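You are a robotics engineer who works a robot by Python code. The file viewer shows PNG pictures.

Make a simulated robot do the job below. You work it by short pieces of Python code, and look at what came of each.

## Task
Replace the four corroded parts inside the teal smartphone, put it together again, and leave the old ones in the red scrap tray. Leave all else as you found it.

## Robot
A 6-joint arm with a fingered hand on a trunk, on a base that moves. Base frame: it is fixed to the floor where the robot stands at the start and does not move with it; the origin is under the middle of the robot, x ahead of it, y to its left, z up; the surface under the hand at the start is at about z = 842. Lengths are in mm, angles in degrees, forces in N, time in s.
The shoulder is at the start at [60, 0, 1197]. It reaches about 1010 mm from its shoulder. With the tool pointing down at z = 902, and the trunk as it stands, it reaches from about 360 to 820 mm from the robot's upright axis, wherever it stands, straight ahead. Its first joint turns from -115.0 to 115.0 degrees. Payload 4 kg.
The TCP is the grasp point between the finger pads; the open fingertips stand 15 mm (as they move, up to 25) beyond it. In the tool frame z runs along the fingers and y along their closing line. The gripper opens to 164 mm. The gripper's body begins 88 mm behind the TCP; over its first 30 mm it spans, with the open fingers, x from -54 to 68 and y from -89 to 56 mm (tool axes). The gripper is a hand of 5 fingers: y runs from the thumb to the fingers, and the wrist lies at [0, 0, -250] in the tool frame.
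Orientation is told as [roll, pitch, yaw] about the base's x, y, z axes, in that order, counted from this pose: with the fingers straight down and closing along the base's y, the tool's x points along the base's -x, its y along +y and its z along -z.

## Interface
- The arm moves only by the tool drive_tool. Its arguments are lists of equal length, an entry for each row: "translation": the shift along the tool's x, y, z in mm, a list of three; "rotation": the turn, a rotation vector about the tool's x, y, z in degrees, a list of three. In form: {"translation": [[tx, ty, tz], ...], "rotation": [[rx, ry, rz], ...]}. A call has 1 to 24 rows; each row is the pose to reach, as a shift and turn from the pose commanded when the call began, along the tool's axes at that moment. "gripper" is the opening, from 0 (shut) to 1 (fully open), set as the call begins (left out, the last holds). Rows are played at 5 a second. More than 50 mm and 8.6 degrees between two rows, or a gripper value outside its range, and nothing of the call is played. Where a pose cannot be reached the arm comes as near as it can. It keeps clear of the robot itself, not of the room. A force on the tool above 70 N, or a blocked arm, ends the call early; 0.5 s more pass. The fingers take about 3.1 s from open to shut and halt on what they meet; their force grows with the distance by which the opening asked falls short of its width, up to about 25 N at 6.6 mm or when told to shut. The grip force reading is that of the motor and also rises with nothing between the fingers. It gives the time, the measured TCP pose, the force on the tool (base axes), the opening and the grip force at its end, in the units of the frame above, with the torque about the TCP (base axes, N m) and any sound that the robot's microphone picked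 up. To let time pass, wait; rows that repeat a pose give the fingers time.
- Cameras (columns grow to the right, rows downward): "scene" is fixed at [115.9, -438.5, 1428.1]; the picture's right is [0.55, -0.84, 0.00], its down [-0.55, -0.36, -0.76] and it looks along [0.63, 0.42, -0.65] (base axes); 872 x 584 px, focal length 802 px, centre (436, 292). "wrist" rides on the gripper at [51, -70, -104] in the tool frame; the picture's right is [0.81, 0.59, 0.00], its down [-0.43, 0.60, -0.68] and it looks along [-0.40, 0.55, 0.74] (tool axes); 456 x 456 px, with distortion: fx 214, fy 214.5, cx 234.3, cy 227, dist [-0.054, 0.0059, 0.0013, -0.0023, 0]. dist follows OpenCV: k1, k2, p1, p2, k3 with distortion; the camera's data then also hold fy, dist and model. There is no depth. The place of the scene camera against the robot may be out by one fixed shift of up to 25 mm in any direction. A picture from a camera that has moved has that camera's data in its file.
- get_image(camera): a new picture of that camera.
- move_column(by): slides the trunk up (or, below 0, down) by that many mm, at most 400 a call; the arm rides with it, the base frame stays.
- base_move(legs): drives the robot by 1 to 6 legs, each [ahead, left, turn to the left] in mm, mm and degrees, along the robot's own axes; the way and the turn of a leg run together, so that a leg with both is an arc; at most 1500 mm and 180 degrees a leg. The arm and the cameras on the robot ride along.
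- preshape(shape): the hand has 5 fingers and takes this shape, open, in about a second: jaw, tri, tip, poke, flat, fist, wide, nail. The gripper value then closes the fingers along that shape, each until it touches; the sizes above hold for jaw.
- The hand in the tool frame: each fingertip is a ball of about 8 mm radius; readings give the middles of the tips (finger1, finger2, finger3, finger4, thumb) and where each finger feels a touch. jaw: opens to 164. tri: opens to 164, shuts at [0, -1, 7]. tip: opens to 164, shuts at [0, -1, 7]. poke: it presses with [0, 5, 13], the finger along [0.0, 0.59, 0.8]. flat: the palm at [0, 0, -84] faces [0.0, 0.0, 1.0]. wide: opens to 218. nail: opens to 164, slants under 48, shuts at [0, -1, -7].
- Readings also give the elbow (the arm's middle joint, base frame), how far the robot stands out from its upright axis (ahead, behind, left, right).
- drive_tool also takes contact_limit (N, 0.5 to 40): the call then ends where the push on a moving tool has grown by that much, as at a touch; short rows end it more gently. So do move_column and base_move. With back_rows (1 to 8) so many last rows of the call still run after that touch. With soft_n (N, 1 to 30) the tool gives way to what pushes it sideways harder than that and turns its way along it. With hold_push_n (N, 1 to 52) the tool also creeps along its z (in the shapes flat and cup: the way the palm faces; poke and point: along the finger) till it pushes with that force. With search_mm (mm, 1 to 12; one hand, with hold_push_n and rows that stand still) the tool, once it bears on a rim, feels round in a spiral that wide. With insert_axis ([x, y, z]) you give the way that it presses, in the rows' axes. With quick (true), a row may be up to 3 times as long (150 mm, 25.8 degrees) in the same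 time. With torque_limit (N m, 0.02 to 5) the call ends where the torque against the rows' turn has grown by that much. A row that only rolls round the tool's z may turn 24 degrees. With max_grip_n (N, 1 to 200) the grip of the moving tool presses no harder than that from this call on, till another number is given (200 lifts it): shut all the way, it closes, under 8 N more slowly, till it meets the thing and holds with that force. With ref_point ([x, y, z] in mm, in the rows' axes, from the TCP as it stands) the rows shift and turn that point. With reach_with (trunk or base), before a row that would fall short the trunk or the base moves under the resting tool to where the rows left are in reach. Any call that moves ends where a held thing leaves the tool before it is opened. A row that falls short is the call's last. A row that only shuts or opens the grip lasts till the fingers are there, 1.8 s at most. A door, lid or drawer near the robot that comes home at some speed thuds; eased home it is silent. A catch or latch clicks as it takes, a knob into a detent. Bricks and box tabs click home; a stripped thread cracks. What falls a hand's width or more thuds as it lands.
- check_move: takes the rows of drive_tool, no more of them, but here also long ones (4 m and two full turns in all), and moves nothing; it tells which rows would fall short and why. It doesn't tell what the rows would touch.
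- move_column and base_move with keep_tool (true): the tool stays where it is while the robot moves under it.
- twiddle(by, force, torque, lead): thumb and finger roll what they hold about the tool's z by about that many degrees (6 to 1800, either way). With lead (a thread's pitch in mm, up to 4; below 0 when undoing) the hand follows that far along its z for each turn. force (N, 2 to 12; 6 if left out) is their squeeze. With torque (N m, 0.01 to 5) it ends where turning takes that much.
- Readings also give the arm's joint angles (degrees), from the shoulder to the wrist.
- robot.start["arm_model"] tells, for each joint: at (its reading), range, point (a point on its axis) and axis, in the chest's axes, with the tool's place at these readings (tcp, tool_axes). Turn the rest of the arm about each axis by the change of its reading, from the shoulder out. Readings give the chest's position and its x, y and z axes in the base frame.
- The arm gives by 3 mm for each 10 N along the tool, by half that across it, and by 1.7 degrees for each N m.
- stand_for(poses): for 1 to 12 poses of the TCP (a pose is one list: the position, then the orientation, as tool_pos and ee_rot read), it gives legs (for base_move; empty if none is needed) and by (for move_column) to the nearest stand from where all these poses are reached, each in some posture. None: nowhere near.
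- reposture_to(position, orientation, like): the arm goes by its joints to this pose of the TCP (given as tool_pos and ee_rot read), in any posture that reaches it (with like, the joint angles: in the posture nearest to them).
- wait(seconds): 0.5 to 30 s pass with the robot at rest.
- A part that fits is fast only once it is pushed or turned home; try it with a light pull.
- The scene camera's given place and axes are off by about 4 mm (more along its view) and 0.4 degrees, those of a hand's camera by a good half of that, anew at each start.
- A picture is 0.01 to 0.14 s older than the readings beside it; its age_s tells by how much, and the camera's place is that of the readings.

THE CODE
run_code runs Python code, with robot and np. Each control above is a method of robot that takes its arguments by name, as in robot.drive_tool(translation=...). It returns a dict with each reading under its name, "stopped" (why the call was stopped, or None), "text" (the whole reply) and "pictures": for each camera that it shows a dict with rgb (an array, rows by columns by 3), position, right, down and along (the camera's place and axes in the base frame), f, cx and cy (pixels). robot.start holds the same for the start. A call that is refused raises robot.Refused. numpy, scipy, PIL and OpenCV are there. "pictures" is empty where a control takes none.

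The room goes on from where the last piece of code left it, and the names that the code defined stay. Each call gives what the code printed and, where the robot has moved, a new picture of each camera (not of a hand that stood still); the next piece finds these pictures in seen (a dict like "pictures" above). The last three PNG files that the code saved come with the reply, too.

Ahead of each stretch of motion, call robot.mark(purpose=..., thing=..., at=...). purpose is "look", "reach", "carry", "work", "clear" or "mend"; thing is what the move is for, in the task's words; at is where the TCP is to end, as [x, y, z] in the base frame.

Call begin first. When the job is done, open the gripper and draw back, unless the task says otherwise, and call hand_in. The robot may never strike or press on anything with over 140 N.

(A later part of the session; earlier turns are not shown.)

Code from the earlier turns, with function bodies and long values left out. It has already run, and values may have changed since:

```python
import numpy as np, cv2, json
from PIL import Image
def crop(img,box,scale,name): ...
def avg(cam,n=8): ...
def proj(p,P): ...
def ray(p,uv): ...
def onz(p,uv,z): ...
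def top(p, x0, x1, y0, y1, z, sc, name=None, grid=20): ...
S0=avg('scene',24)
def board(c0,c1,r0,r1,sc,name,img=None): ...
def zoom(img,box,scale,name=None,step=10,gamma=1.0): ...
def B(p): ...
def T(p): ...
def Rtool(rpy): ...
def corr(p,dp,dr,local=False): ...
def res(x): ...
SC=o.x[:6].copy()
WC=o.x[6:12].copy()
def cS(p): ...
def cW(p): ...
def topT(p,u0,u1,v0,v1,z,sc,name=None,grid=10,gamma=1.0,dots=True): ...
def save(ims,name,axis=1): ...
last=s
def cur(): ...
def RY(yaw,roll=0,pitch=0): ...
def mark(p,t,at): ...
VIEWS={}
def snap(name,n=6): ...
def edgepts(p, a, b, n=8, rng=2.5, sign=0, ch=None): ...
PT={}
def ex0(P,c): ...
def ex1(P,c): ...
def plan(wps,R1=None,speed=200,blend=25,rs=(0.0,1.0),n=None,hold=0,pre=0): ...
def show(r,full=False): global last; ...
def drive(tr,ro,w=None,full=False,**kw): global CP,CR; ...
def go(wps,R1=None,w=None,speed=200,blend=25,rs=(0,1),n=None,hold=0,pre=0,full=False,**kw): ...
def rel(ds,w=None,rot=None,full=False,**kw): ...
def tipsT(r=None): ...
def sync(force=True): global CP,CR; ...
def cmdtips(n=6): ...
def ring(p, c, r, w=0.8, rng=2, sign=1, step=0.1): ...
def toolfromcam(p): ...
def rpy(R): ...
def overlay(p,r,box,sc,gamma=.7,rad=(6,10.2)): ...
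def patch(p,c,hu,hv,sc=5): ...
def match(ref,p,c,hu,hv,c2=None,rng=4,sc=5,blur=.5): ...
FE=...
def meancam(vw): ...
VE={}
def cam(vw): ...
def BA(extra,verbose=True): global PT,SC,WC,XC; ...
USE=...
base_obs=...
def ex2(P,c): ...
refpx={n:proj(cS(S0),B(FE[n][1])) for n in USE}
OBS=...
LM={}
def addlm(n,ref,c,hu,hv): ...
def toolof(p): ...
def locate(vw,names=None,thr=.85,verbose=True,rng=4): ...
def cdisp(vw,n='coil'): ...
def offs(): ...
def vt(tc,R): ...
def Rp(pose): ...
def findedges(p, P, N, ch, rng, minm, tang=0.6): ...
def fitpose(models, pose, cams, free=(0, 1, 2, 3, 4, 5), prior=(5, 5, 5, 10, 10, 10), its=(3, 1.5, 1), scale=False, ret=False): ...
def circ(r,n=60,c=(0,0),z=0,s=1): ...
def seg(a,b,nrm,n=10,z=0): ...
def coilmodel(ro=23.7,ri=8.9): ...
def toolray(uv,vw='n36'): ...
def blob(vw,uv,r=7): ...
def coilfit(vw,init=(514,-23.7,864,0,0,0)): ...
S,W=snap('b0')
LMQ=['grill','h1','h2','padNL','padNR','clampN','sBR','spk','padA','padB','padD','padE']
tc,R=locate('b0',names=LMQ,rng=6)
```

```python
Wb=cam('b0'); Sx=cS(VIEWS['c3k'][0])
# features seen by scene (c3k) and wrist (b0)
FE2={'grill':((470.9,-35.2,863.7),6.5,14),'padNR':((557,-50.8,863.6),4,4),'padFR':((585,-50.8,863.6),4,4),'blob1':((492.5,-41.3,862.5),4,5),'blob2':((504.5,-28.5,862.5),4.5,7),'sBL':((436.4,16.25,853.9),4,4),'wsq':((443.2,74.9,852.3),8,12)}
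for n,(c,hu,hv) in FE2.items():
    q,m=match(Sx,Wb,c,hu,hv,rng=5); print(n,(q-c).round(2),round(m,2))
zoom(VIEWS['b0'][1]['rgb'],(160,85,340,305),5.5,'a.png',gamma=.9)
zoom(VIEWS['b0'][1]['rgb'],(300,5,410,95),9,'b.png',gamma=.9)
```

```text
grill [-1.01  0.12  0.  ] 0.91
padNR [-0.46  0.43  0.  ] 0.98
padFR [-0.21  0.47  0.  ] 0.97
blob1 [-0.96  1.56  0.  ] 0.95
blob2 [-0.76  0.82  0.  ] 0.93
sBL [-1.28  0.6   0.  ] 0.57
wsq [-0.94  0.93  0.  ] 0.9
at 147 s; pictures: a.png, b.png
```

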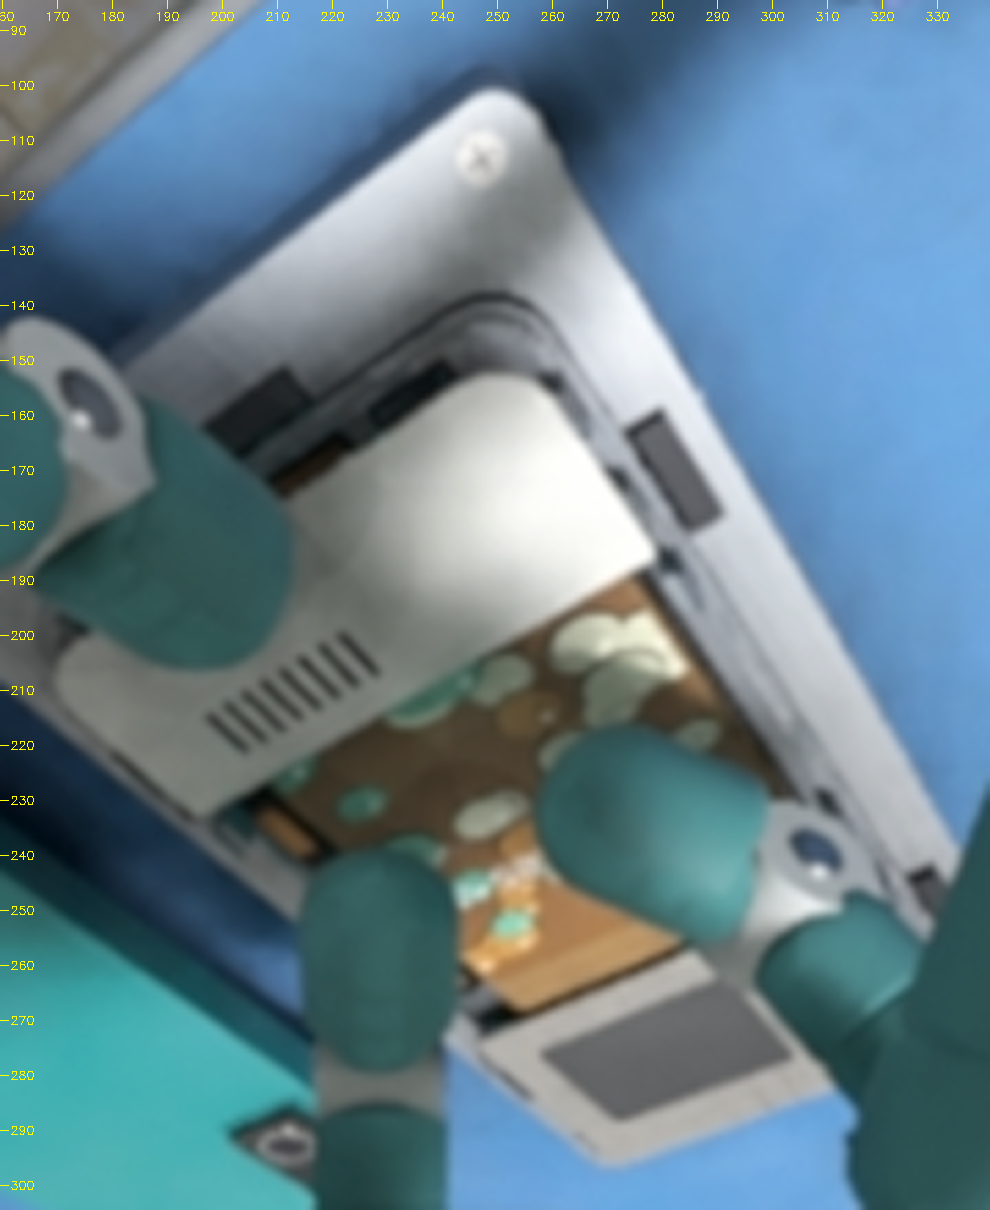

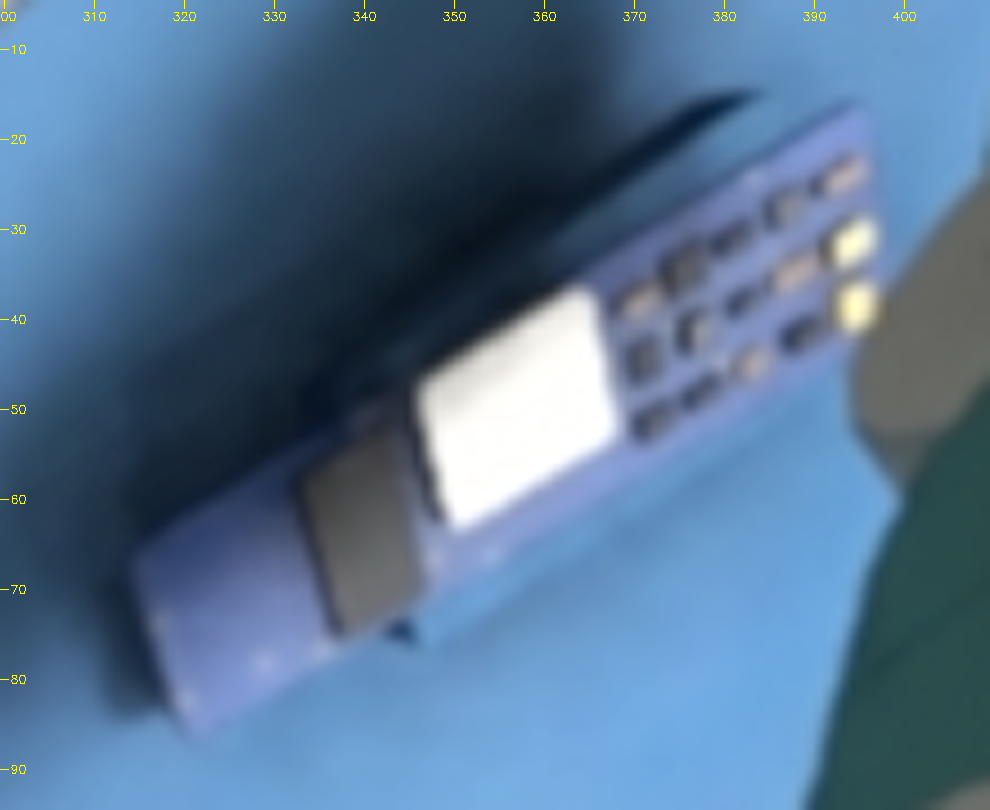

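```python
FE.update({'padNR':('c3k',(557,-50.8,863.6),4,4),'padFR':('c3k',(585,-50.8,863.6),4,4),'padFL':('c3k',(585,-16.3,863.6),4,4),'blob1':('c3k',(492.5,-41.3,862.5),4,5),'blob2':('c3k',(504.5,-28.5,862.5),4.5,7),'wsq2':('c3k',(443.2,74.9,852.3),6,7),'grill':('c3k',(471.5,-35,863.6),6.5,14),
  'padG':('cover_down',(603,247,848),7,8),'padH':('cover_down',(604,197,848),7,9),'padI':('cover_down',(500,251,848),6,7)})
USE.update({'padNR':['coil_over','coil_pre','c2a','b0','cover_over'],'padFR':['coil_over','b0'],'padFL':['coil_over','coil_pre','c2a'],'blob1':['b0'],'blob2':['b0'],'wsq2':['b0','0'],'grill':['coil_over','coil_pre','c2a','b0'],'padG':['c3k'],'padH':['c3k'],'padI':['c3k']})
for n in ('h1','h2','padNL','clampN','padA','padD','padE'): USE[n]=list(set(USE[n]+['coil_pre','c2a']))
for n in USE:
    if n not in refpx or n=='grill': refpx[n]=proj(cS(S0),B(FE[n][1]))
PT['grill']=np.array([471.5,-35,863.6])
base_obs=[o for o in base_obs if not(o[0]=='1' and o[2]=='sBL')]+[('b0',1,'sBL',(247.1,113.2),.3)]
def ex3(P,c): return ex0(P,c)+[(c[4]-866.2)/.9,(c[1]+c[3]-13.4)/.6,(c[1]-c[3]+61.9)/.7,(P['sBR'][2]-854.4)/.7,(P['padA'][2]-849)/.8,(P['padNL'][2]-865.0)/.7]+[(P[a][2]-P[b][2])/.12 for a,b in [('h1','h2'),('padNL','padNR'),('padNL','padFR'),('padNL','padFL'),('blob1','blob2')]]+[(P['padA'][2]-P[b][2])/.25 for b in('padB','padD','padE','padG','padH','padI')]
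def runBA(ex,n=2):
    global OBS
    for it in range(n):
        OBS=list(base_obs)
        for n_,vws in USE.items():
            rv,c,hu,hv=FE[n_]; z=PT[n_][2] if n_ in PT else c[2]; c=T(onz(cS(S0),refpx[n_],z)); OBS.append((rv,0,n_,refpx[n_],.25))
            for vw in vws:
                q,m=match(cS(VIEWS[rv][0]),cam(vw),c,hu,hv,rng=4)
                if m>.8 and np.abs(q-c).max()<3.8: OBS.append((vw,1,n_,proj(cam(vw),B(q)),.3 if n_[:3]!='pad' or n_[3] in 'NF' else .5))
        o=BA(ex,it==n-1)
WC_old=WC.copy(); SC_old=SC.copy()
runBA(ex3)
print(toolof(cam('b0'))[0])
```

```text
cost 43.7 n 381 SC [ 0.84 11.23  3.89  0.2   0.01  0.15] WC [3.77 0.51 2.04 0.18 0.2  0.07] cover [523.44, -24.24, 78.49, 37.97, 866.76, -0.06]
blob1 [491.89, -40.87, 862.65]; blob2 [503.93, -28.3, 862.7]; clampN [443.97, -23.39, 857.63]; coil [515.86, -24.03, 864.71]; gL [660.14, -1.4, 846.71]; gR [662.34, -25.2, 846.72]; grill [470.42, -35.32, 864.58]; h1 [586.84, 0.68, 864.42]; h2 [570.42, 0.75, 864.4]; l1 [587.05, -0.09, 869.59]; l2 [570.65, -0.03, 869.59]; padA [533.37, 70.84, 848.28]; padB [576.45, 70.71, 848.44]; padD [655.66, 101.37, 848.19]; padE [610.31, 67.76, 848.41]; padFL [584.63, -16.14, 864.5]; padFR [584.53, -50.99, 864.49]; padG [602.73, 250.22, 848.18]; padH [603.93, 199.34, 848.28]; padI [499.56, 253.96, 848.21]; padNL [555.92, -16.56, 864.48]; padNR [556.28, -50.94, 864.48]; ring [701.66, -154.79, 846.73]; sBL [435.02, 17.0, 854.63]; sBR [434.91, -65.02, 854.61]; sTR [611.96, -65.18, 854.62]; spk [661.76, -12.71, 846.56]; wsq [441.97, 75.54, 853.19]; wsq2 [441.76, 75.12, 853.88]; yL [615.31, 3.72, 854.28]; yR [614.62, -52.52, 854.28]
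0 [-0.25  0.36  0.29 -0.    0.03  0.01]
1 [-0.13  0.21 -0.52 -0.01  0.06 -0.03]
2 [-0.48  0.29 -0.12  0.01  0.06 -0.05]
b0 [ 0.21 -0.1  -0.67  0.02  0.   -0.02]
c2a [-0.29 -0.57  0.12 -0.   -0.03  0.02]
c3k [-0.17 -0.45  1.18 -0.01 -0.03  0.01]
coil_over [ 0.33 -0.39  0.4  -0.02 -0.05  0.04]
coil_pre [ 0.32  0.42 -0.68 -0.03 -0.01  0.04]
cover_down [ 0.05  0.02 -0.06  0.02 -0.01  0.  ]
cover_over [ 0.05  0.16  0.27  0.01  0.01 -0.01]
cover_set [ 0.23 -0.16 -0.07  0.03 -0.02  0.  ]
[471.19435496 -23.02992445 876.86475265]
at 147 s; pictures: none, as the robot has not moved
```

```python
def rebuildLM():
    LM.clear()
    for n in USE:
        rv,c,hu,hv=FE[n]; c=T(onz(cS(S0),refpx[n],PT[n][2])); addlm(n,cS(VIEWS[rv][0]),c,hu,hv)
    addlm('sBR',cam('coil_over'),PT['sBR'],5,5); addlm('sBL',cam('b0'),PT['sBL'],4,4)
rebuildLM()
Sx=cS(VIEWS['c3k'][0])
def ed(p,a,b,z,n=3,rng=2.5):
    ee=edgepts(p,[*a,z],[*b,z],n=n,rng=rng); return [(T(onz(p,q[0],z))[:2].round(2).tolist(),round(q[2])) for q in ee]
for nm,a,b in [('bp near',(449.5,-48),(449.5,0)),('bp far',(480,-48),(480,0)),('bp right',(458,-58.7),(478,-58.7)),('br near',(546.7,-48),(546.7,0)),('br far',(598.5,-40),(598.5,-20)),('br right',(550,-58.7),(588,-58.7))]:
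    print(nm,ed(Sx,a,b,864.5,rng=1.5)); print('     ',ed(cam('coil_over'),a,b,864.5,rng=1.5))
save([topT(Sx,430,605,-75,25,864.5,7,gamma=.8),topT(cam('b0'),430,605,-75,25,864.5,7,gamma=.8)],'a.png')
```

```text
bp near [([449.0, -40.0], 319), ([449.0, -24.0], 317), ([449.1, -8.0], 289)]
      [([449.0, -40.0], 47), ([448.9, -24.0], 45), ([448.8, -8.0], 70)]
bp far [([479.3, -40.0], 174), ([479.3, -24.0], 149), ([479.4, -8.0], 204)]
      [([479.0, -40.0], 127), ([478.9, -24.0], 108), ([479.0, -8.0], 139)]
bp right [([461.33, -58.9], 283), ([468.0, -59.1], 282), ([474.67, -59.0], 214)]
      [([461.33, -59.2], 201), ([468.0, -59.2], 163), ([474.67, -59.3], 116)]
br near [([546.5, -40.0], 281), ([546.6, -24.0], 277), ([546.7, -8.0], 273)]
      [([546.2, -40.0], 131), ([546.1, -24.0], 133), ([546.2, -8.0], 130)]
br far [([598.7, -36.67], 221), ([598.8, -30.0], 245), ([598.9, -23.33], 220)]
      [([598.6, -36.67], 59), ([598.6, -30.0], 72), ([598.6, -23.33], 78)]
br right [([556.33, -59.3], 230), ([569.0, -59.4], 277), ([581.67, -59.4], 243)]
      [([556.33, -59.3], 121), ([569.0, -59.4], 151), ([581.67, -59.4], 137)]
at 147 s; pictures: a.png
```

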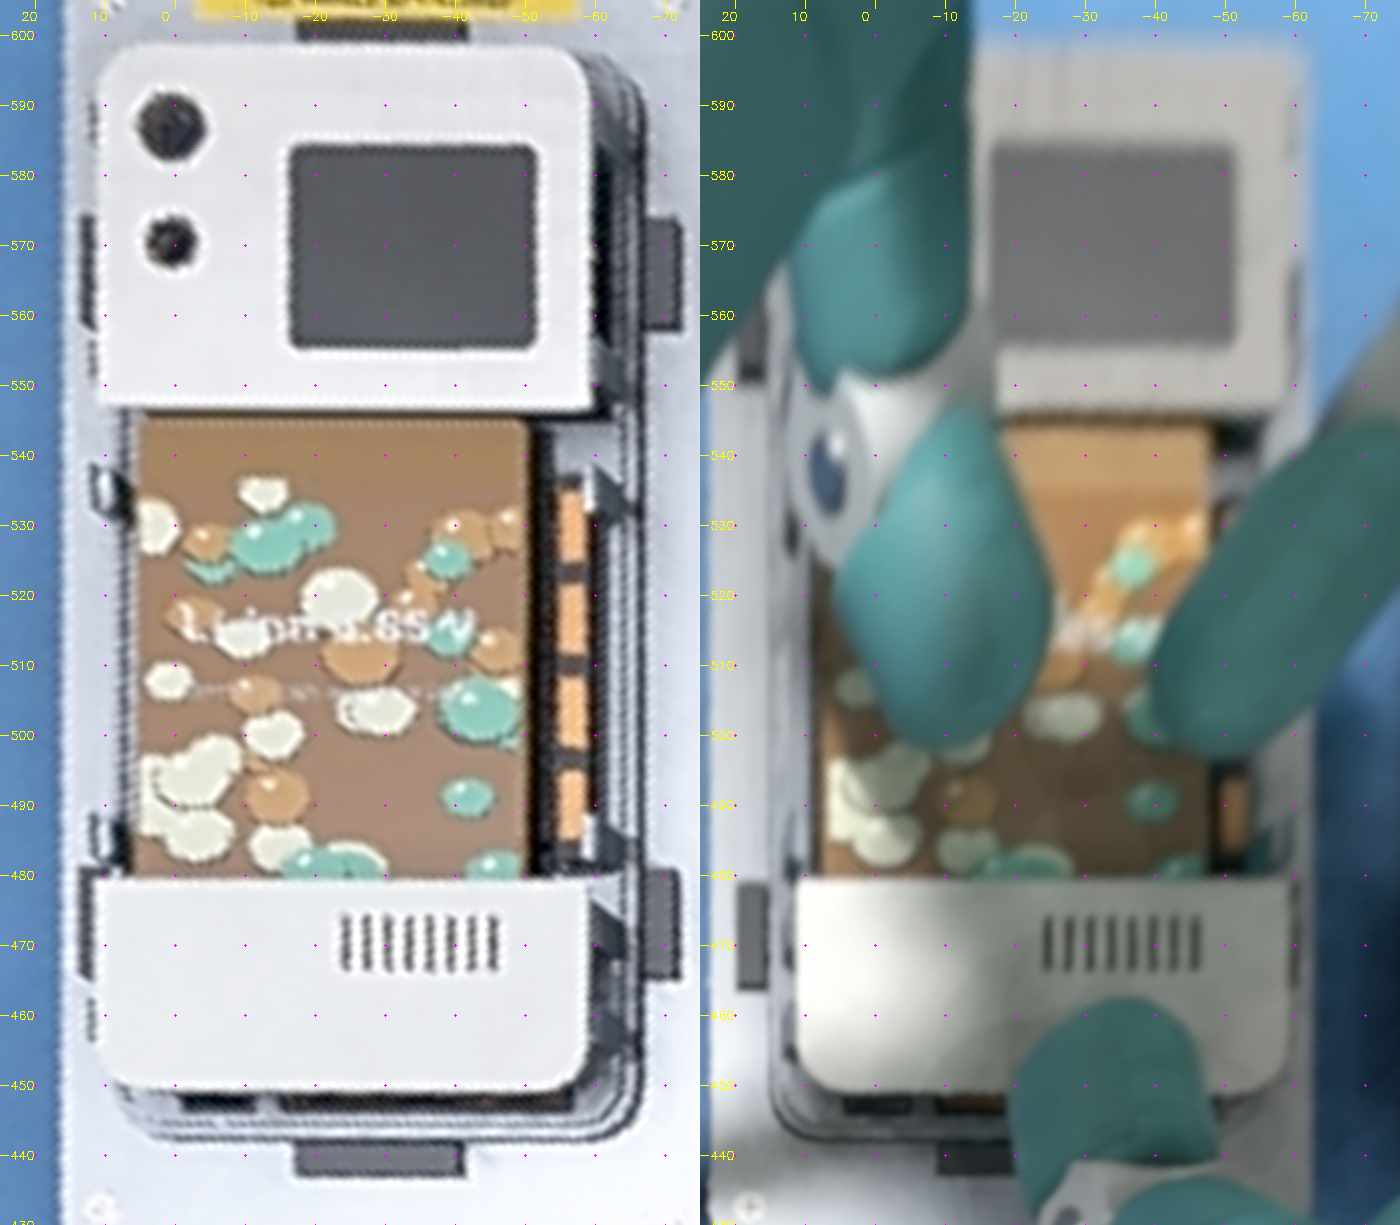

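```python
go([[467.4,-24.6,868]],RY(-90.3,-0.4,-1.6),speed=40)
go([[467.4,-24.6,859]],speed=10,contact_limit=2,full=True); print(offs())
LMB=['grill','padNR','padFR','sBL','wsq2','blob1','blob2']
S,W=snap('b1',3); tc,R=locate('b1',names=LMB,thr=.8); print(vt(tc,R))
```

```text
t 147.7 T [469.21 -24.56 867.3 ] cmd [467.4 -24.6 868. ] rot 1.7 0.1 -90.35 F [ 0.6 -0.4  0.2] M [0.   0.   0.02] w 38.3 g 0.0 stop None
t 149.2 T [468.82 -24.06 862.9 ] cmd [468.84 -24.11 862.75] rot 1.7 0.1 -90.35 F [-0.1  0.4  0.5] M [-0.01 -0.    0.  ] w 38.5 g 0.1 stop stopped in row 5: the force on the tool changed by as much as was asked; the commanded pose now lies on the row's line, as far along as the tool got
    {'stopped in row 5': "the force on the tool changed by as much as was asked; the commanded pose now lies on the row's line, as far along as the tool got"}
    touch [None, None, [484.2, -41.5, 863.9], None, None]
    tips [[113.3, -36.6, -11.4], [15.8, 22.2, -7.9], [-15.6, 22.1, -8.1], [-110.8, -36.0, -9.4], [-0.9, -26.9, -6.8]] touch [None, None, [-17.3, 15.5, -0.6], None, None] joints [25.2, 32.2, 0.0, 126.3, 0.8, 19.9, -6.7]
[None, None, [-1.7, -6.6, 7.5], None, None]
b1 tool [468.5  -23.76 862.33] [  1.6    0.12 -90.11] corr [ 0.01  0.22 -0.68  0.04 -0.03  0.06] [('grill', 0.9, [-0.0, -0.2]), ('padNR', 0.98, [-0.0, 0.1]), ('padFR', 0.95, [-0.1, -0.1]), ('sBL', 0.98, [0.6, 0.5]), ('wsq2', 0.9, [-0.0, -0.1]), ('blob2', 0.9, [-0.5, -0.1])]
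[[ 431.8   89.6  872.9]
 [ 490.5   -8.   870.9]
 [ 490.3  -39.4  871. ]
 [ 432.  -134.5  870.5]
 [ 441.4  -24.6  868.4]]
at 149 s; pictures: scene, wrist
```

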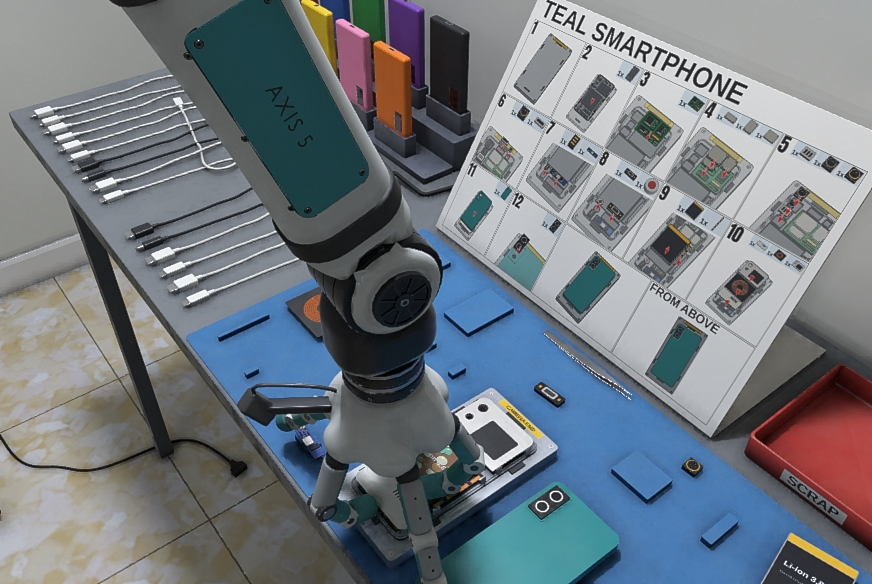

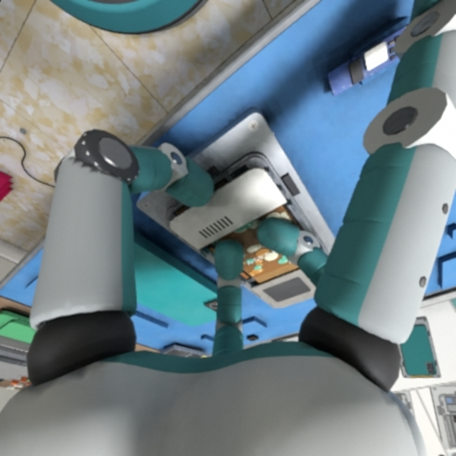

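```python
CP=np.array([467.6,-24.4,862.8])
mark('work','bottom plate inside the phone',[468,-24,874])
rel([[0,0,-0.3]]*5,rot=[[0,1.3,0]]*5,w=0,max_grip_n=3.5,full=True); print(offs())
```

```text
t 150.7 T [467.66 -24.98 862.9 ] cmd [467.6 -24.4 862.5] rot 0.4 -0.1 -90.15 F [ 0.7 -0.4  1.8] M [0.06 0.02 0.  ] w 28.2 g 3.5 stop None
    {'mean force': [0.48, 0.0, 2.56]}
    touch [None, [477.8, -14.1, 864.9], [478.8, -36.6, 863.9], None, [448.3, -25.3, 864.6]]
    tips [[106.6, -34.1, -4.7], [11.8, 16.1, -8.2], [-9.5, 15.7, -8.2], [-105.9, -34.5, -5.2], [-0.2, -23.9, -8.5]] touch [None, [10.9, 10.1, -1.9], [-11.6, 11.2, -0.9], None, [-0.4, -19.3, -1.8]] joints [25.1, 32.6, 0.0, 125.3, -0.2, 21.7, -5.8]
[None, [-0.9, -6.0, 6.3], [-2.1, -4.5, 7.3], None, [-0.2, 4.6, 6.7]]
at 151 s; pictures: scene, wrist
```

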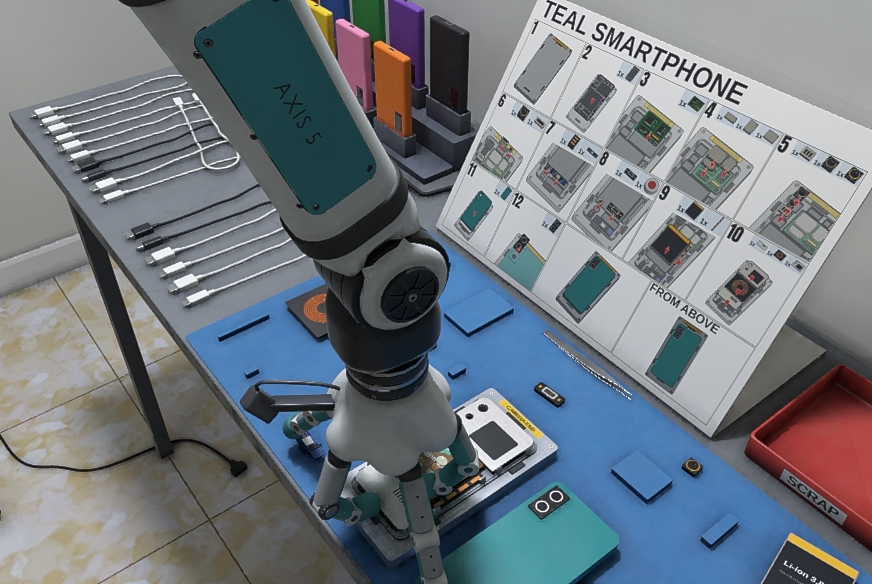

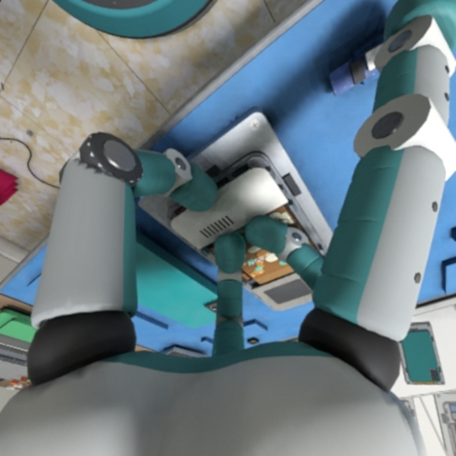

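```python
S,W=snap('b2',3); tc,R=locate('b2',names=LMB,thr=.8,verbose=False); print(tc.round(2),rpy(R))
rel([[0,0,z] for z in (0.7,1.5,2.5,3.5,5,7,9.5,12)],contact_limit=14,full=True); print(offs())
S,W=snap('b3',3); tc,R=locate('b3',names=LMB[1:],thr=.8,verbose=False); print(tc.round(2),rpy(R))
```

```text
[468.39 -24.47 862.34] [  0.4   -0.05 -90.12]
t 152.6 T [468.66 -23.27 874.4 ] cmd [467.6 -24.4 874.5] rot 0.3 -0.1 -90.25 F [ 0.7  0.9 -0.6] M [-0.01 -0.    0.02] w 27.6 g 3.3 stop None
    {'heard': 'pop'}
    touch [None, [478.7, -11.3, 876.7], [477.8, -34.6, 876.4], None, [448.9, -22.2, 875.1]]
    tips [[98.6, -32.1, -1.1], [10.3, 15.2, -8.0], [-10.9, 14.5, -7.7], [-100.0, -31.8, -0.7], [-0.2, -23.9, -8.5]] touch [None, [12.0, 10.0, -2.3], [-11.3, 9.2, -1.9], None, [1.0, -19.8, -0.8]] joints [24.9, 30.8, 0.0, 125.7, -0.2, 23.0, -5.6]
[None, [1.7, -5.2, 5.7], [-0.4, -5.3, 5.8], None, [1.2, 4.1, 7.7]]
[468.6  -23.47 873.7 ] [  0.37  -0.13 -90.13]
at 153 s; pictures: scene, wrist
```

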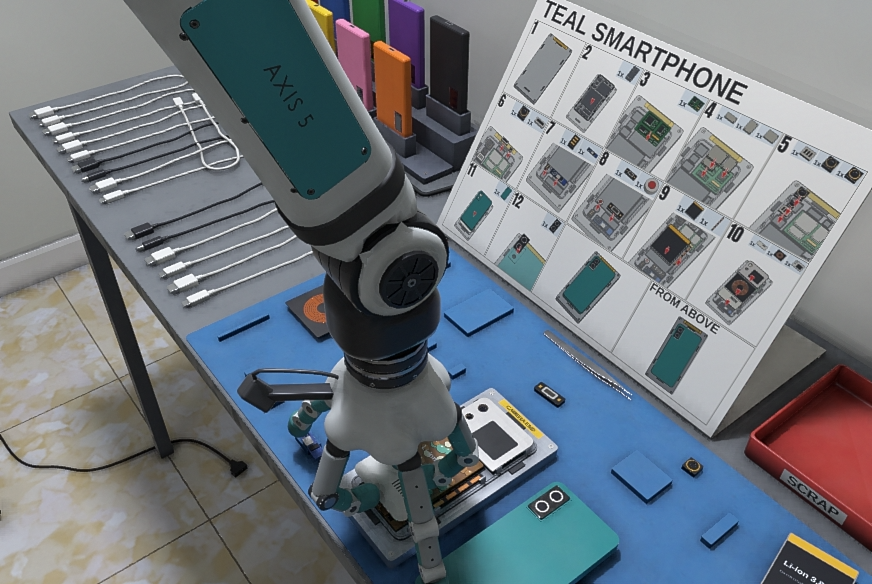

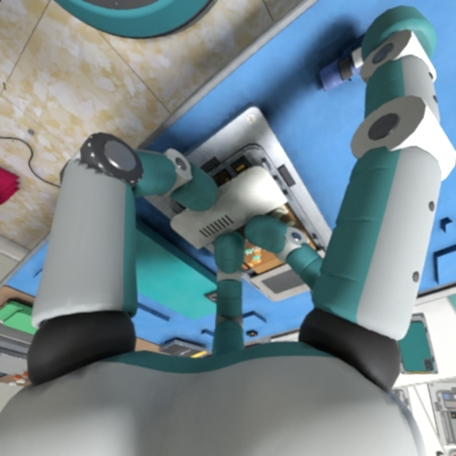

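```python
def bpmodel():
    W_=(1/3,1/3,1/3); hl,hw=15.1,35.0
    return [(*seg((hl,22),(hl,33),(1,0),8),W_,15),(*seg((hl,-33),(hl,-22),(1,0),8),W_,15),(*seg((-hl,10),(-hl,27),(-1,0),10),W_,15),(*seg((-6,hw),(13,hw),(0,1),10),W_,15),(*seg((-6,-hw),(13,-hw),(0,-1),10),W_,15)]+\
      [(*seg((2.8,vv+d*.55),(9.8,vv+d*.55),(0,-d),4),W_,15) for vv in -11.2+3.05*np.arange(-3.5,4) for d in(1,-1)]
for vw,init in [('b0',(464.1,-24.1,864.5,0,0,0)),('b2',(464.1,-24.1,864.5,0,0,0)),('b3',(464.3,-23.3,876,0,0,0))]:
    po,n,e=fitpose(bpmodel(),init,[cam(vw)],its=(1.3,1,.8),ret=True); print(vw,po.round(2),n[:5],round(e,2),(po[:3]-toolof(cam(vw))[0]).round(2))
save([topT(cam('b2'),435,495,-70,20,864.5,8,gamma=.8),topT(cam('b3'),435,495,-70,20,876,8,gamma=.8)],'a.png')
```

```text
b0 [463.7  -23.66 865.39   0.64  -0.33   0.4 ] [8, 8, 10, 10, 10] 0.13 [ -7.49  -0.63 -11.47]
b2 [463.64 -23.61 865.23   0.99  -0.31   0.51] [8, 8, 10, 10, 10] 0.13 [-4.75  0.86  2.89]
b3 [463.32 -22.58 876.22   0.21  -1.78  -0.21] [8, 4, 10, 10, 10] 0.14 [-5.28  0.88  2.52]
at 153 s; pictures: a.png
```

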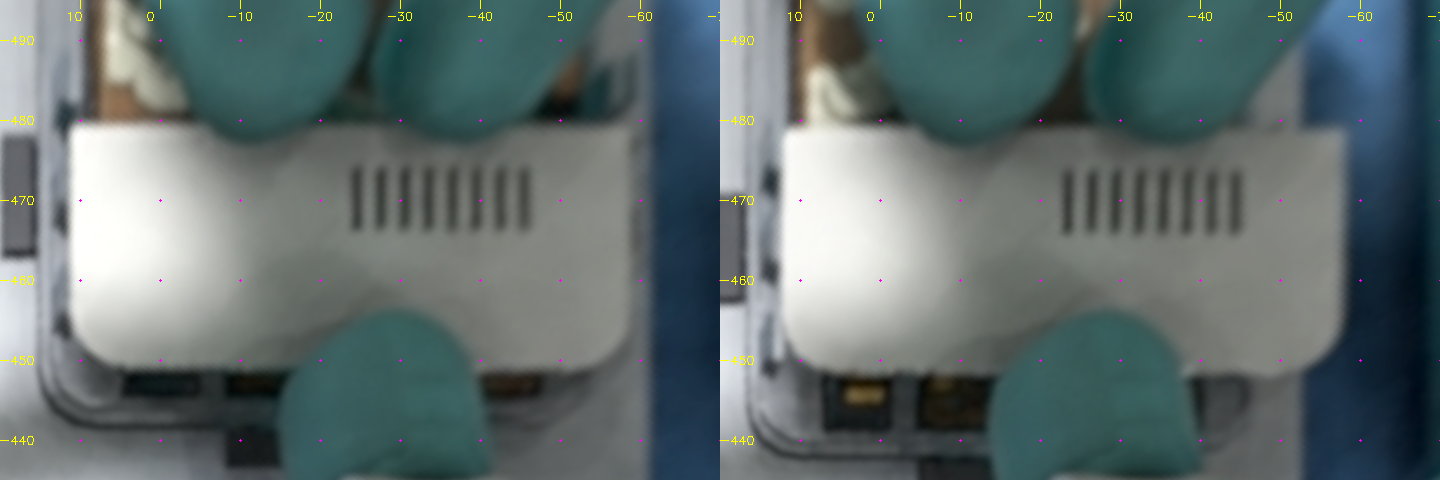

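```python
Sx=cS(VIEWS['cover_down'][0])
topT(Sx,415,630,40,270,848.3,4.5,'a.png',grid=10,dots=True)
```

```text
at 153 s; pictures: a.png
```

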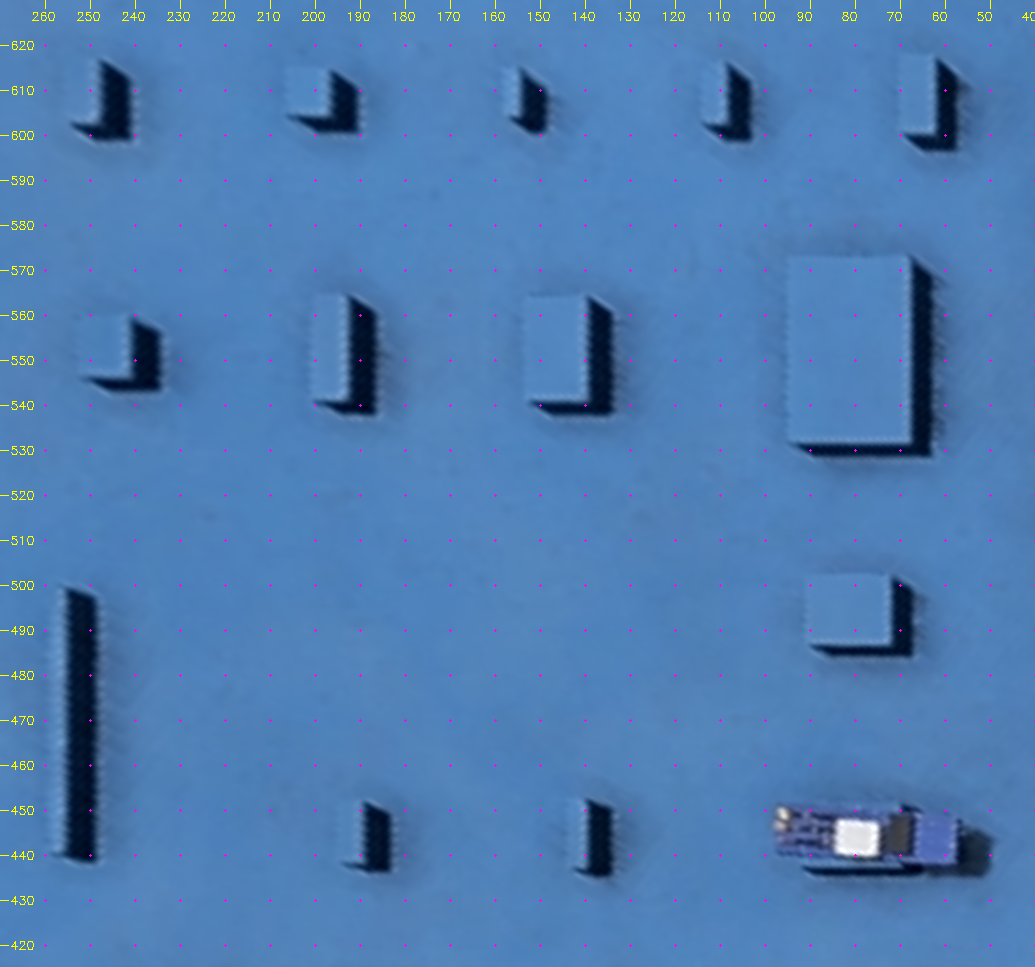

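```python
mark('carry','bottom plate',[450.3,166.7,847])
go([[467,-20,884],[449.6,166.5,882],[449.6,166.5,855]],RY(-90.1,-0.4,-0.1),speed=130,blend=15,full=True); print(offs())
if last['stopped'] is None:
    go([[449.6,166.5,846.0]],speed=12,contact_limit=5,full=True); print(offs())
S,W=snap('b4',3); VE['b4']=np.zeros(6)
print(toolof(cam('b4'))[0].round(2),fitpose(bpmodel(),(*(cur()+[-5,.8,2.5]),0,0,0),[cam('b4')],its=(1.3,1,.8)).round(2))
```

```text
t 155.5 T [448.96 166.2  856.2 ] cmd [449.6 166.5 855. ] rot -0.1 -0.2 -89.75 F [ 0.7 -0.7 -1. ] M [-0.03  0.02 -0.01] w 26.2 g 3.4 stop None
    touch [None, [458.4, 176.9, 857.9], [457.6, 155.3, 858.1], None, [429.5, 163.7, 856.9]]
    tips [[98.6, -32.1, -1.1], [10.3, 15.2, -8.0], [-10.9, 14.5, -7.7], [-100.0, -31.8, -0.7], [-0.2, -23.9, -7.2]] touch [None, [10.6, 9.5, -1.8], [-10.9, 8.6, -1.9], None, [-2.4, -19.5, -0.7]] joints [-1.5, 34.2, 0.0, 123.8, -0.2, 22.1, 20.5]
[None, [0.3, -5.7, 6.2], [0.0, -5.9, 5.8], None, [-2.2, 4.4, 6.5]]
t 157.6 T [449.36 167.19 848.6 ] cmd [449.21 167.12 848.45] rot -0.1 -0.1 -89.75 F [1.  0.5 0.5] M [0.05 0.04 0.03] w 27.8 g 3.9 stop stopped in row 6: the force on the tool changed by as much as was asked; the commanded pose now lies on the row's line, as far along as the tool got
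    {'stopped in row 6': "the force on the tool changed by as much as was asked; the commanded pose now lies on the row's line, as far along as the tool got"}
    touch [[416.5, 267.3, 842.8], [459.7, 178.1, 849.8], [459.7, 156.0, 850.7], [417.2, 66.9, 841.5], [429.8, 164.8, 850.6]]
    tips [[98.6, -32.1, -1.1], [10.3, 15.2, -8.0], [-10.9, 14.5, -7.7], [-100.0, -31.8, -0.7], [-0.4, -24.3, -7.8]] touch [[100.3, -32.4, 5.7], [10.9, 10.4, -1.2], [-11.2, 10.3, -2.1], [-100.1, -32.6, 7.3], [-2.3, -19.6, -2.0]] joints [-1.6, 35.4, 0.0, 123.3, 0.0, 21.3, 20.3]
[[1.7, -0.3, 6.8], [0.6, -4.8, 6.8], [-0.3, -4.2, 5.6], [-0.1, -0.8, 8.0], [-1.9, 4.7, 5.8]]
[449.42 168.05 847.98] [444.28 168.67 850.59   0.84   0.02   0.09]
at 158 s; pictures: scene, wrist
```

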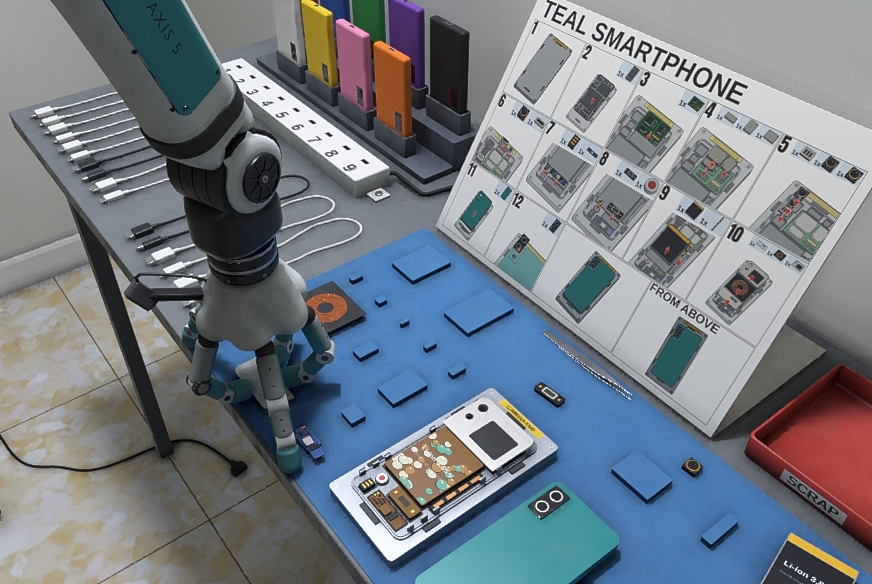

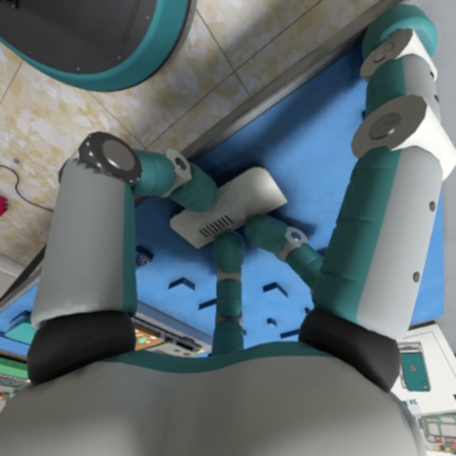

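```python
CP=np.array([449.6,166.6,848.3])
mark('clear','bottom plate',[449.6,166.6,880])
rel([[0,0,-0.5],[0,0,-1.0],[0,0,-1.0],[0,0,-1.0]],w=40,full=True)
go([[449.6,166.6,868]],speed=60)
S,W=snap('b5',6); VE['b5']=np.zeros(6); Sopen1=S
print(fitpose(bpmodel(),(444.5,168,849.5,0,0,0),[cam('b5')],its=(2,1,.8)).round(2))
mark('reach','top bracket inside the phone',[576.7,-24,871])
go([[455,160,895],[576.2,-24.3,895],[576.2,-24.3,882]],RY(-90.1,0,3),w=63,speed=190,blend=[20,12],max_grip_n=200,full=True)
S,W=snap('t0',4)
LMT=['h1','h2','padNL','padNR','padFR','padFL','spk','blob1','blob2','padE','padB']
tc,R=locate('t0',names=LMT,thr=.85); print(vt(tc,R))
save([topT(Sopen1,435,555,-70,20,862,8,gamma=.8),topT(cam('t0'),500,620,-70,20,864.5,8,gamma=.8)],'a.png')
```

```text
t 159.4 T [450.15 167.04 847.3 ] cmd [449.6 166.6 847.3] rot -0.1 -0.2 -89.75 F [ 0.6 -0.3 -0.2] M [-0.01  0.01  0.02] w 39.3 g 0.1 stop None
    {'mean force': [0.22, 0.18, -0.01]}
    tips [[113.4, -36.9, -12.5], [16.1, 22.9, -7.9], [-16.7, 24.0, -7.5], [-111.4, -36.8, -11.0], [0.5, -28.0, -7.1]] touch None joints [-1.7, 35.5, 0.0, 123.4, -0.2, 21.2, 20.6]
t 160.2 T [447.43 166.95 869.3 ] cmd [449.6 166.6 868. ] rot 0.0 -0.1 -89.75 F [ 0.2 -0.3  0.6] M [-0.01  0.01 -0.01] w 39.3 g 0.0 stop None
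[442.77 168.11 851.34   0.46  -0.41  -0.1 ]
t 162.6 T [575.4  -24.36 878.8 ] cmd [576.2 -24.3 882. ] rot -3.1 0.0 -89.75 F [-0.1 -0.3 -0.2] M [ 0.02 -0.   -0.01] w 63.0 g 0.1 stop None
    tips [[113.1, -35.7, -10.8], [22.3, 32.6, 1.6], [-23.1, 32.1, 1.9], [-111.4, -36.8, -11.0], [0.5, -39.9, 1.9]] touch None joints [23.8, 41.8, 0.0, 102.2, -0.2, 38.9, -5.0]
t0 tool [576.28 -23.97 878.6 ] [ -3.08   0.2  -89.63] corr [ 1.02 -0.51  0.42  0.01  0.    0.12] [('h1', 0.97, [0.1, -0.5]), ('h2', 0.89, [0.4, 0.2]), ('padNL', 0.96, [0.1, 0.1]), ('padNR', 0.99, [0.1, -0.1]), ('padFR', 0.99, [-0.3, -0.3]), ('padFL', 0.98, [-0.5, -0.5]), ('blob1', 0.97, [0.1, -0.1]), ('blob2', 0.92, [-1.0, 0.8]), ('padB', 0.96, [0.4, 1.5])]
[[ 540.5   88.9  891.7]
 [ 608.6   -1.5  875.3]
 [ 608.4  -46.9  874.9]
 [ 540.8 -135.7  891.2]
 [ 536.3  -23.7  878.9]]
at 163 s; pictures: scene, wrist, a.png
```

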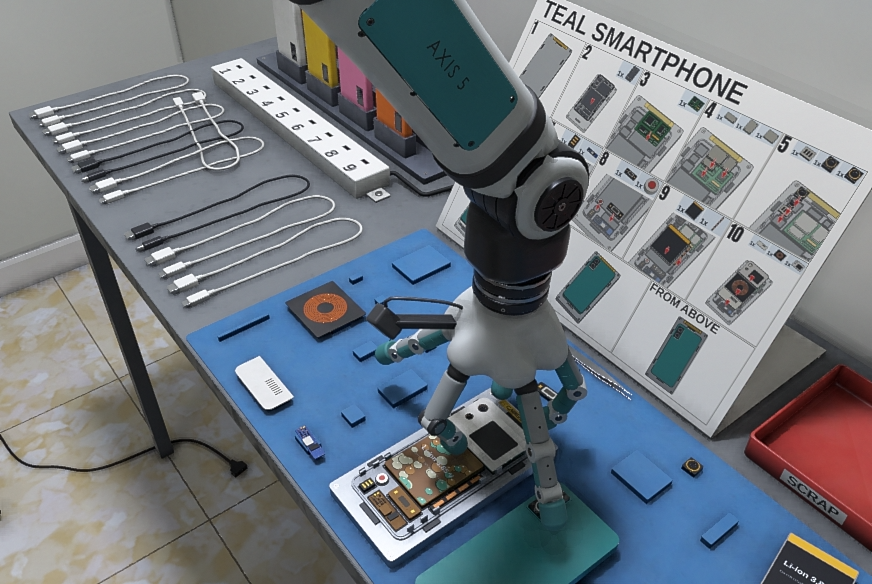

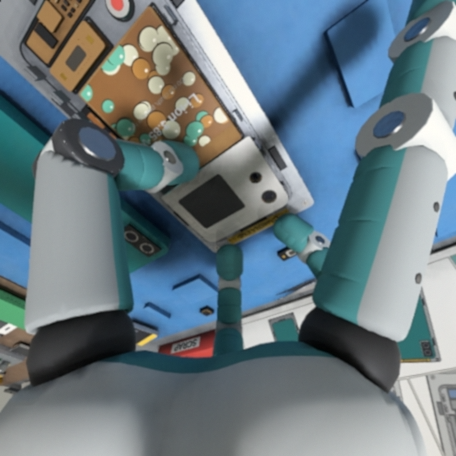

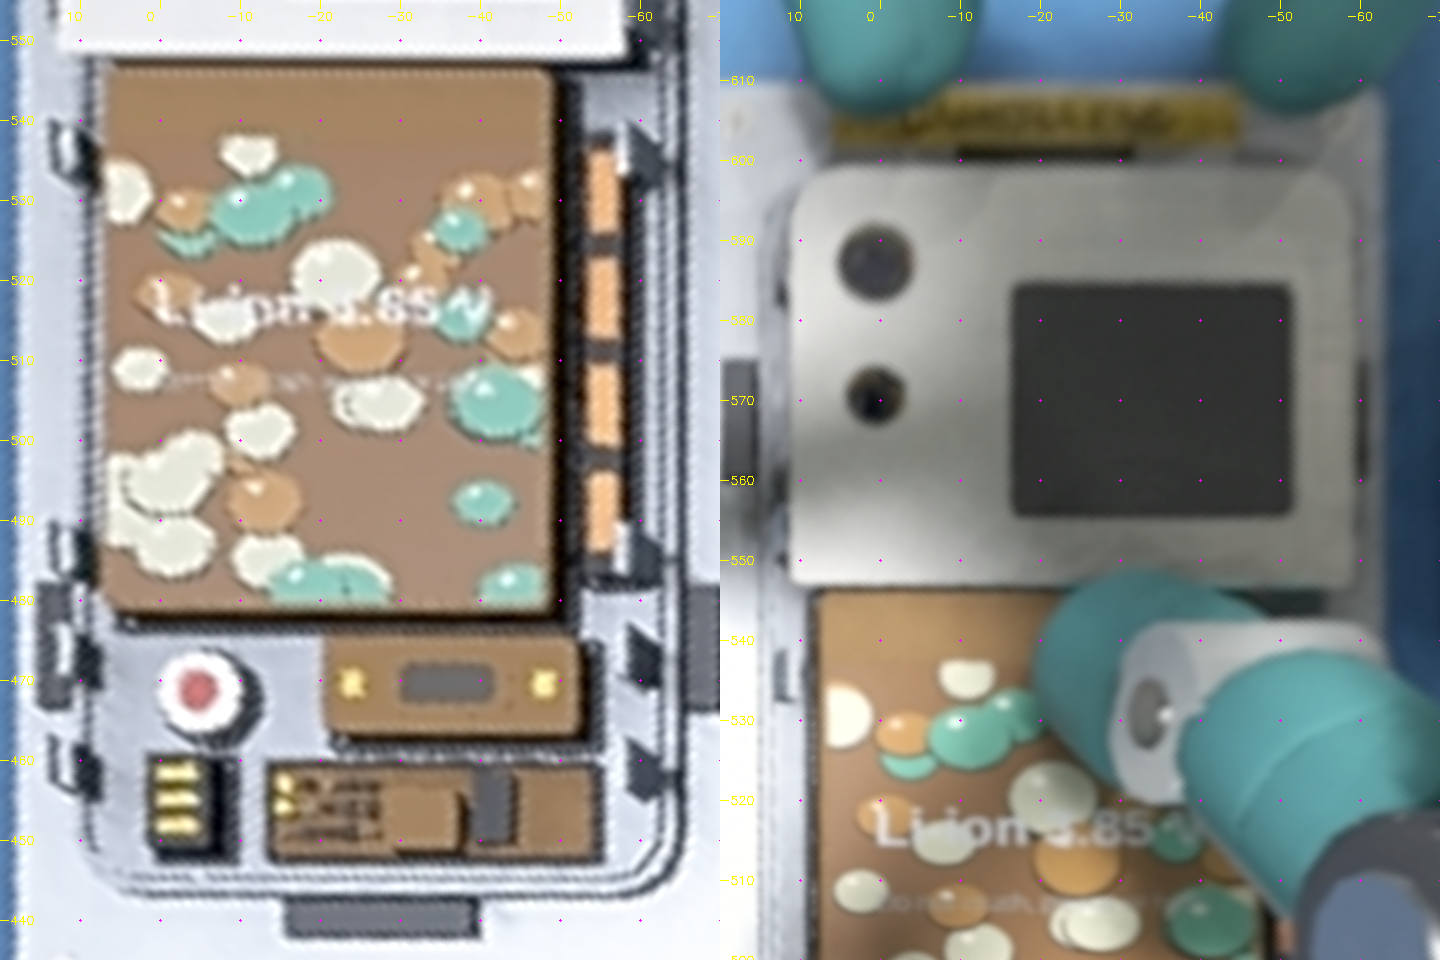

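```python
S,W=snap('br1')
print(list(LM))
tc,R=locate('br1')
print(vt(tc,R)); print(last['fingertips'],last['width'])
Image.fromarray(S['rgb']).save('s.png')
zoom(W['rgb'],(0,0,456,456),2,'w.png',step=50)
topT(cam('br1'),520,630,-80,30,864.5,8,'t.png')
```

```text
['coil', 'grill', 'h1', 'h2', 'padNL', 'clampN', 'spk', 'padA', 'padB', 'padD', 'padE', 'padNR', 'padFR', 'padFL', 'blob1', 'blob2', 'wsq2', 'padG', 'padH', 'padI', 'sBR', 'sBL']
br1 tool [576.28 -23.98 878.61] [ -3.08   0.2  -89.63] corr [ 1.02 -0.51  0.42  0.01  0.    0.12] [('h1', 0.97, [0.1, -0.5]), ('h2', 0.89, [0.4, 0.2]), ('padNL', 0.96, [0.1, 0.1]), ('padB', 0.96, [0.4, 1.5]), ('padNR', 0.99, [0.1, -0.1]), ('padFR', 0.99, [-0.3, -0.3]), ('padFL', 0.98, [-0.5, -0.5]), ('blob1', 0.97, [0.1, -0.1]), ('blob2', 0.92, [-1.0, 0.8])]
[[ 540.5   88.9  891.7]
 [ 608.6   -1.5  875.3]
 [ 608.4  -46.9  874.9]
 [ 540.8 -135.7  891.2]
 [ 536.3  -23.7  878.9]]
[[113.1, -35.7, -10.8], [22.3, 32.6, 1.6], [-23.1, 32.1, 1.9], [-111.4, -36.8, -11.0], [0.5, -39.9, 1.9]] 63.0
at 163 s; pictures: s.png, w.png, t.png
```

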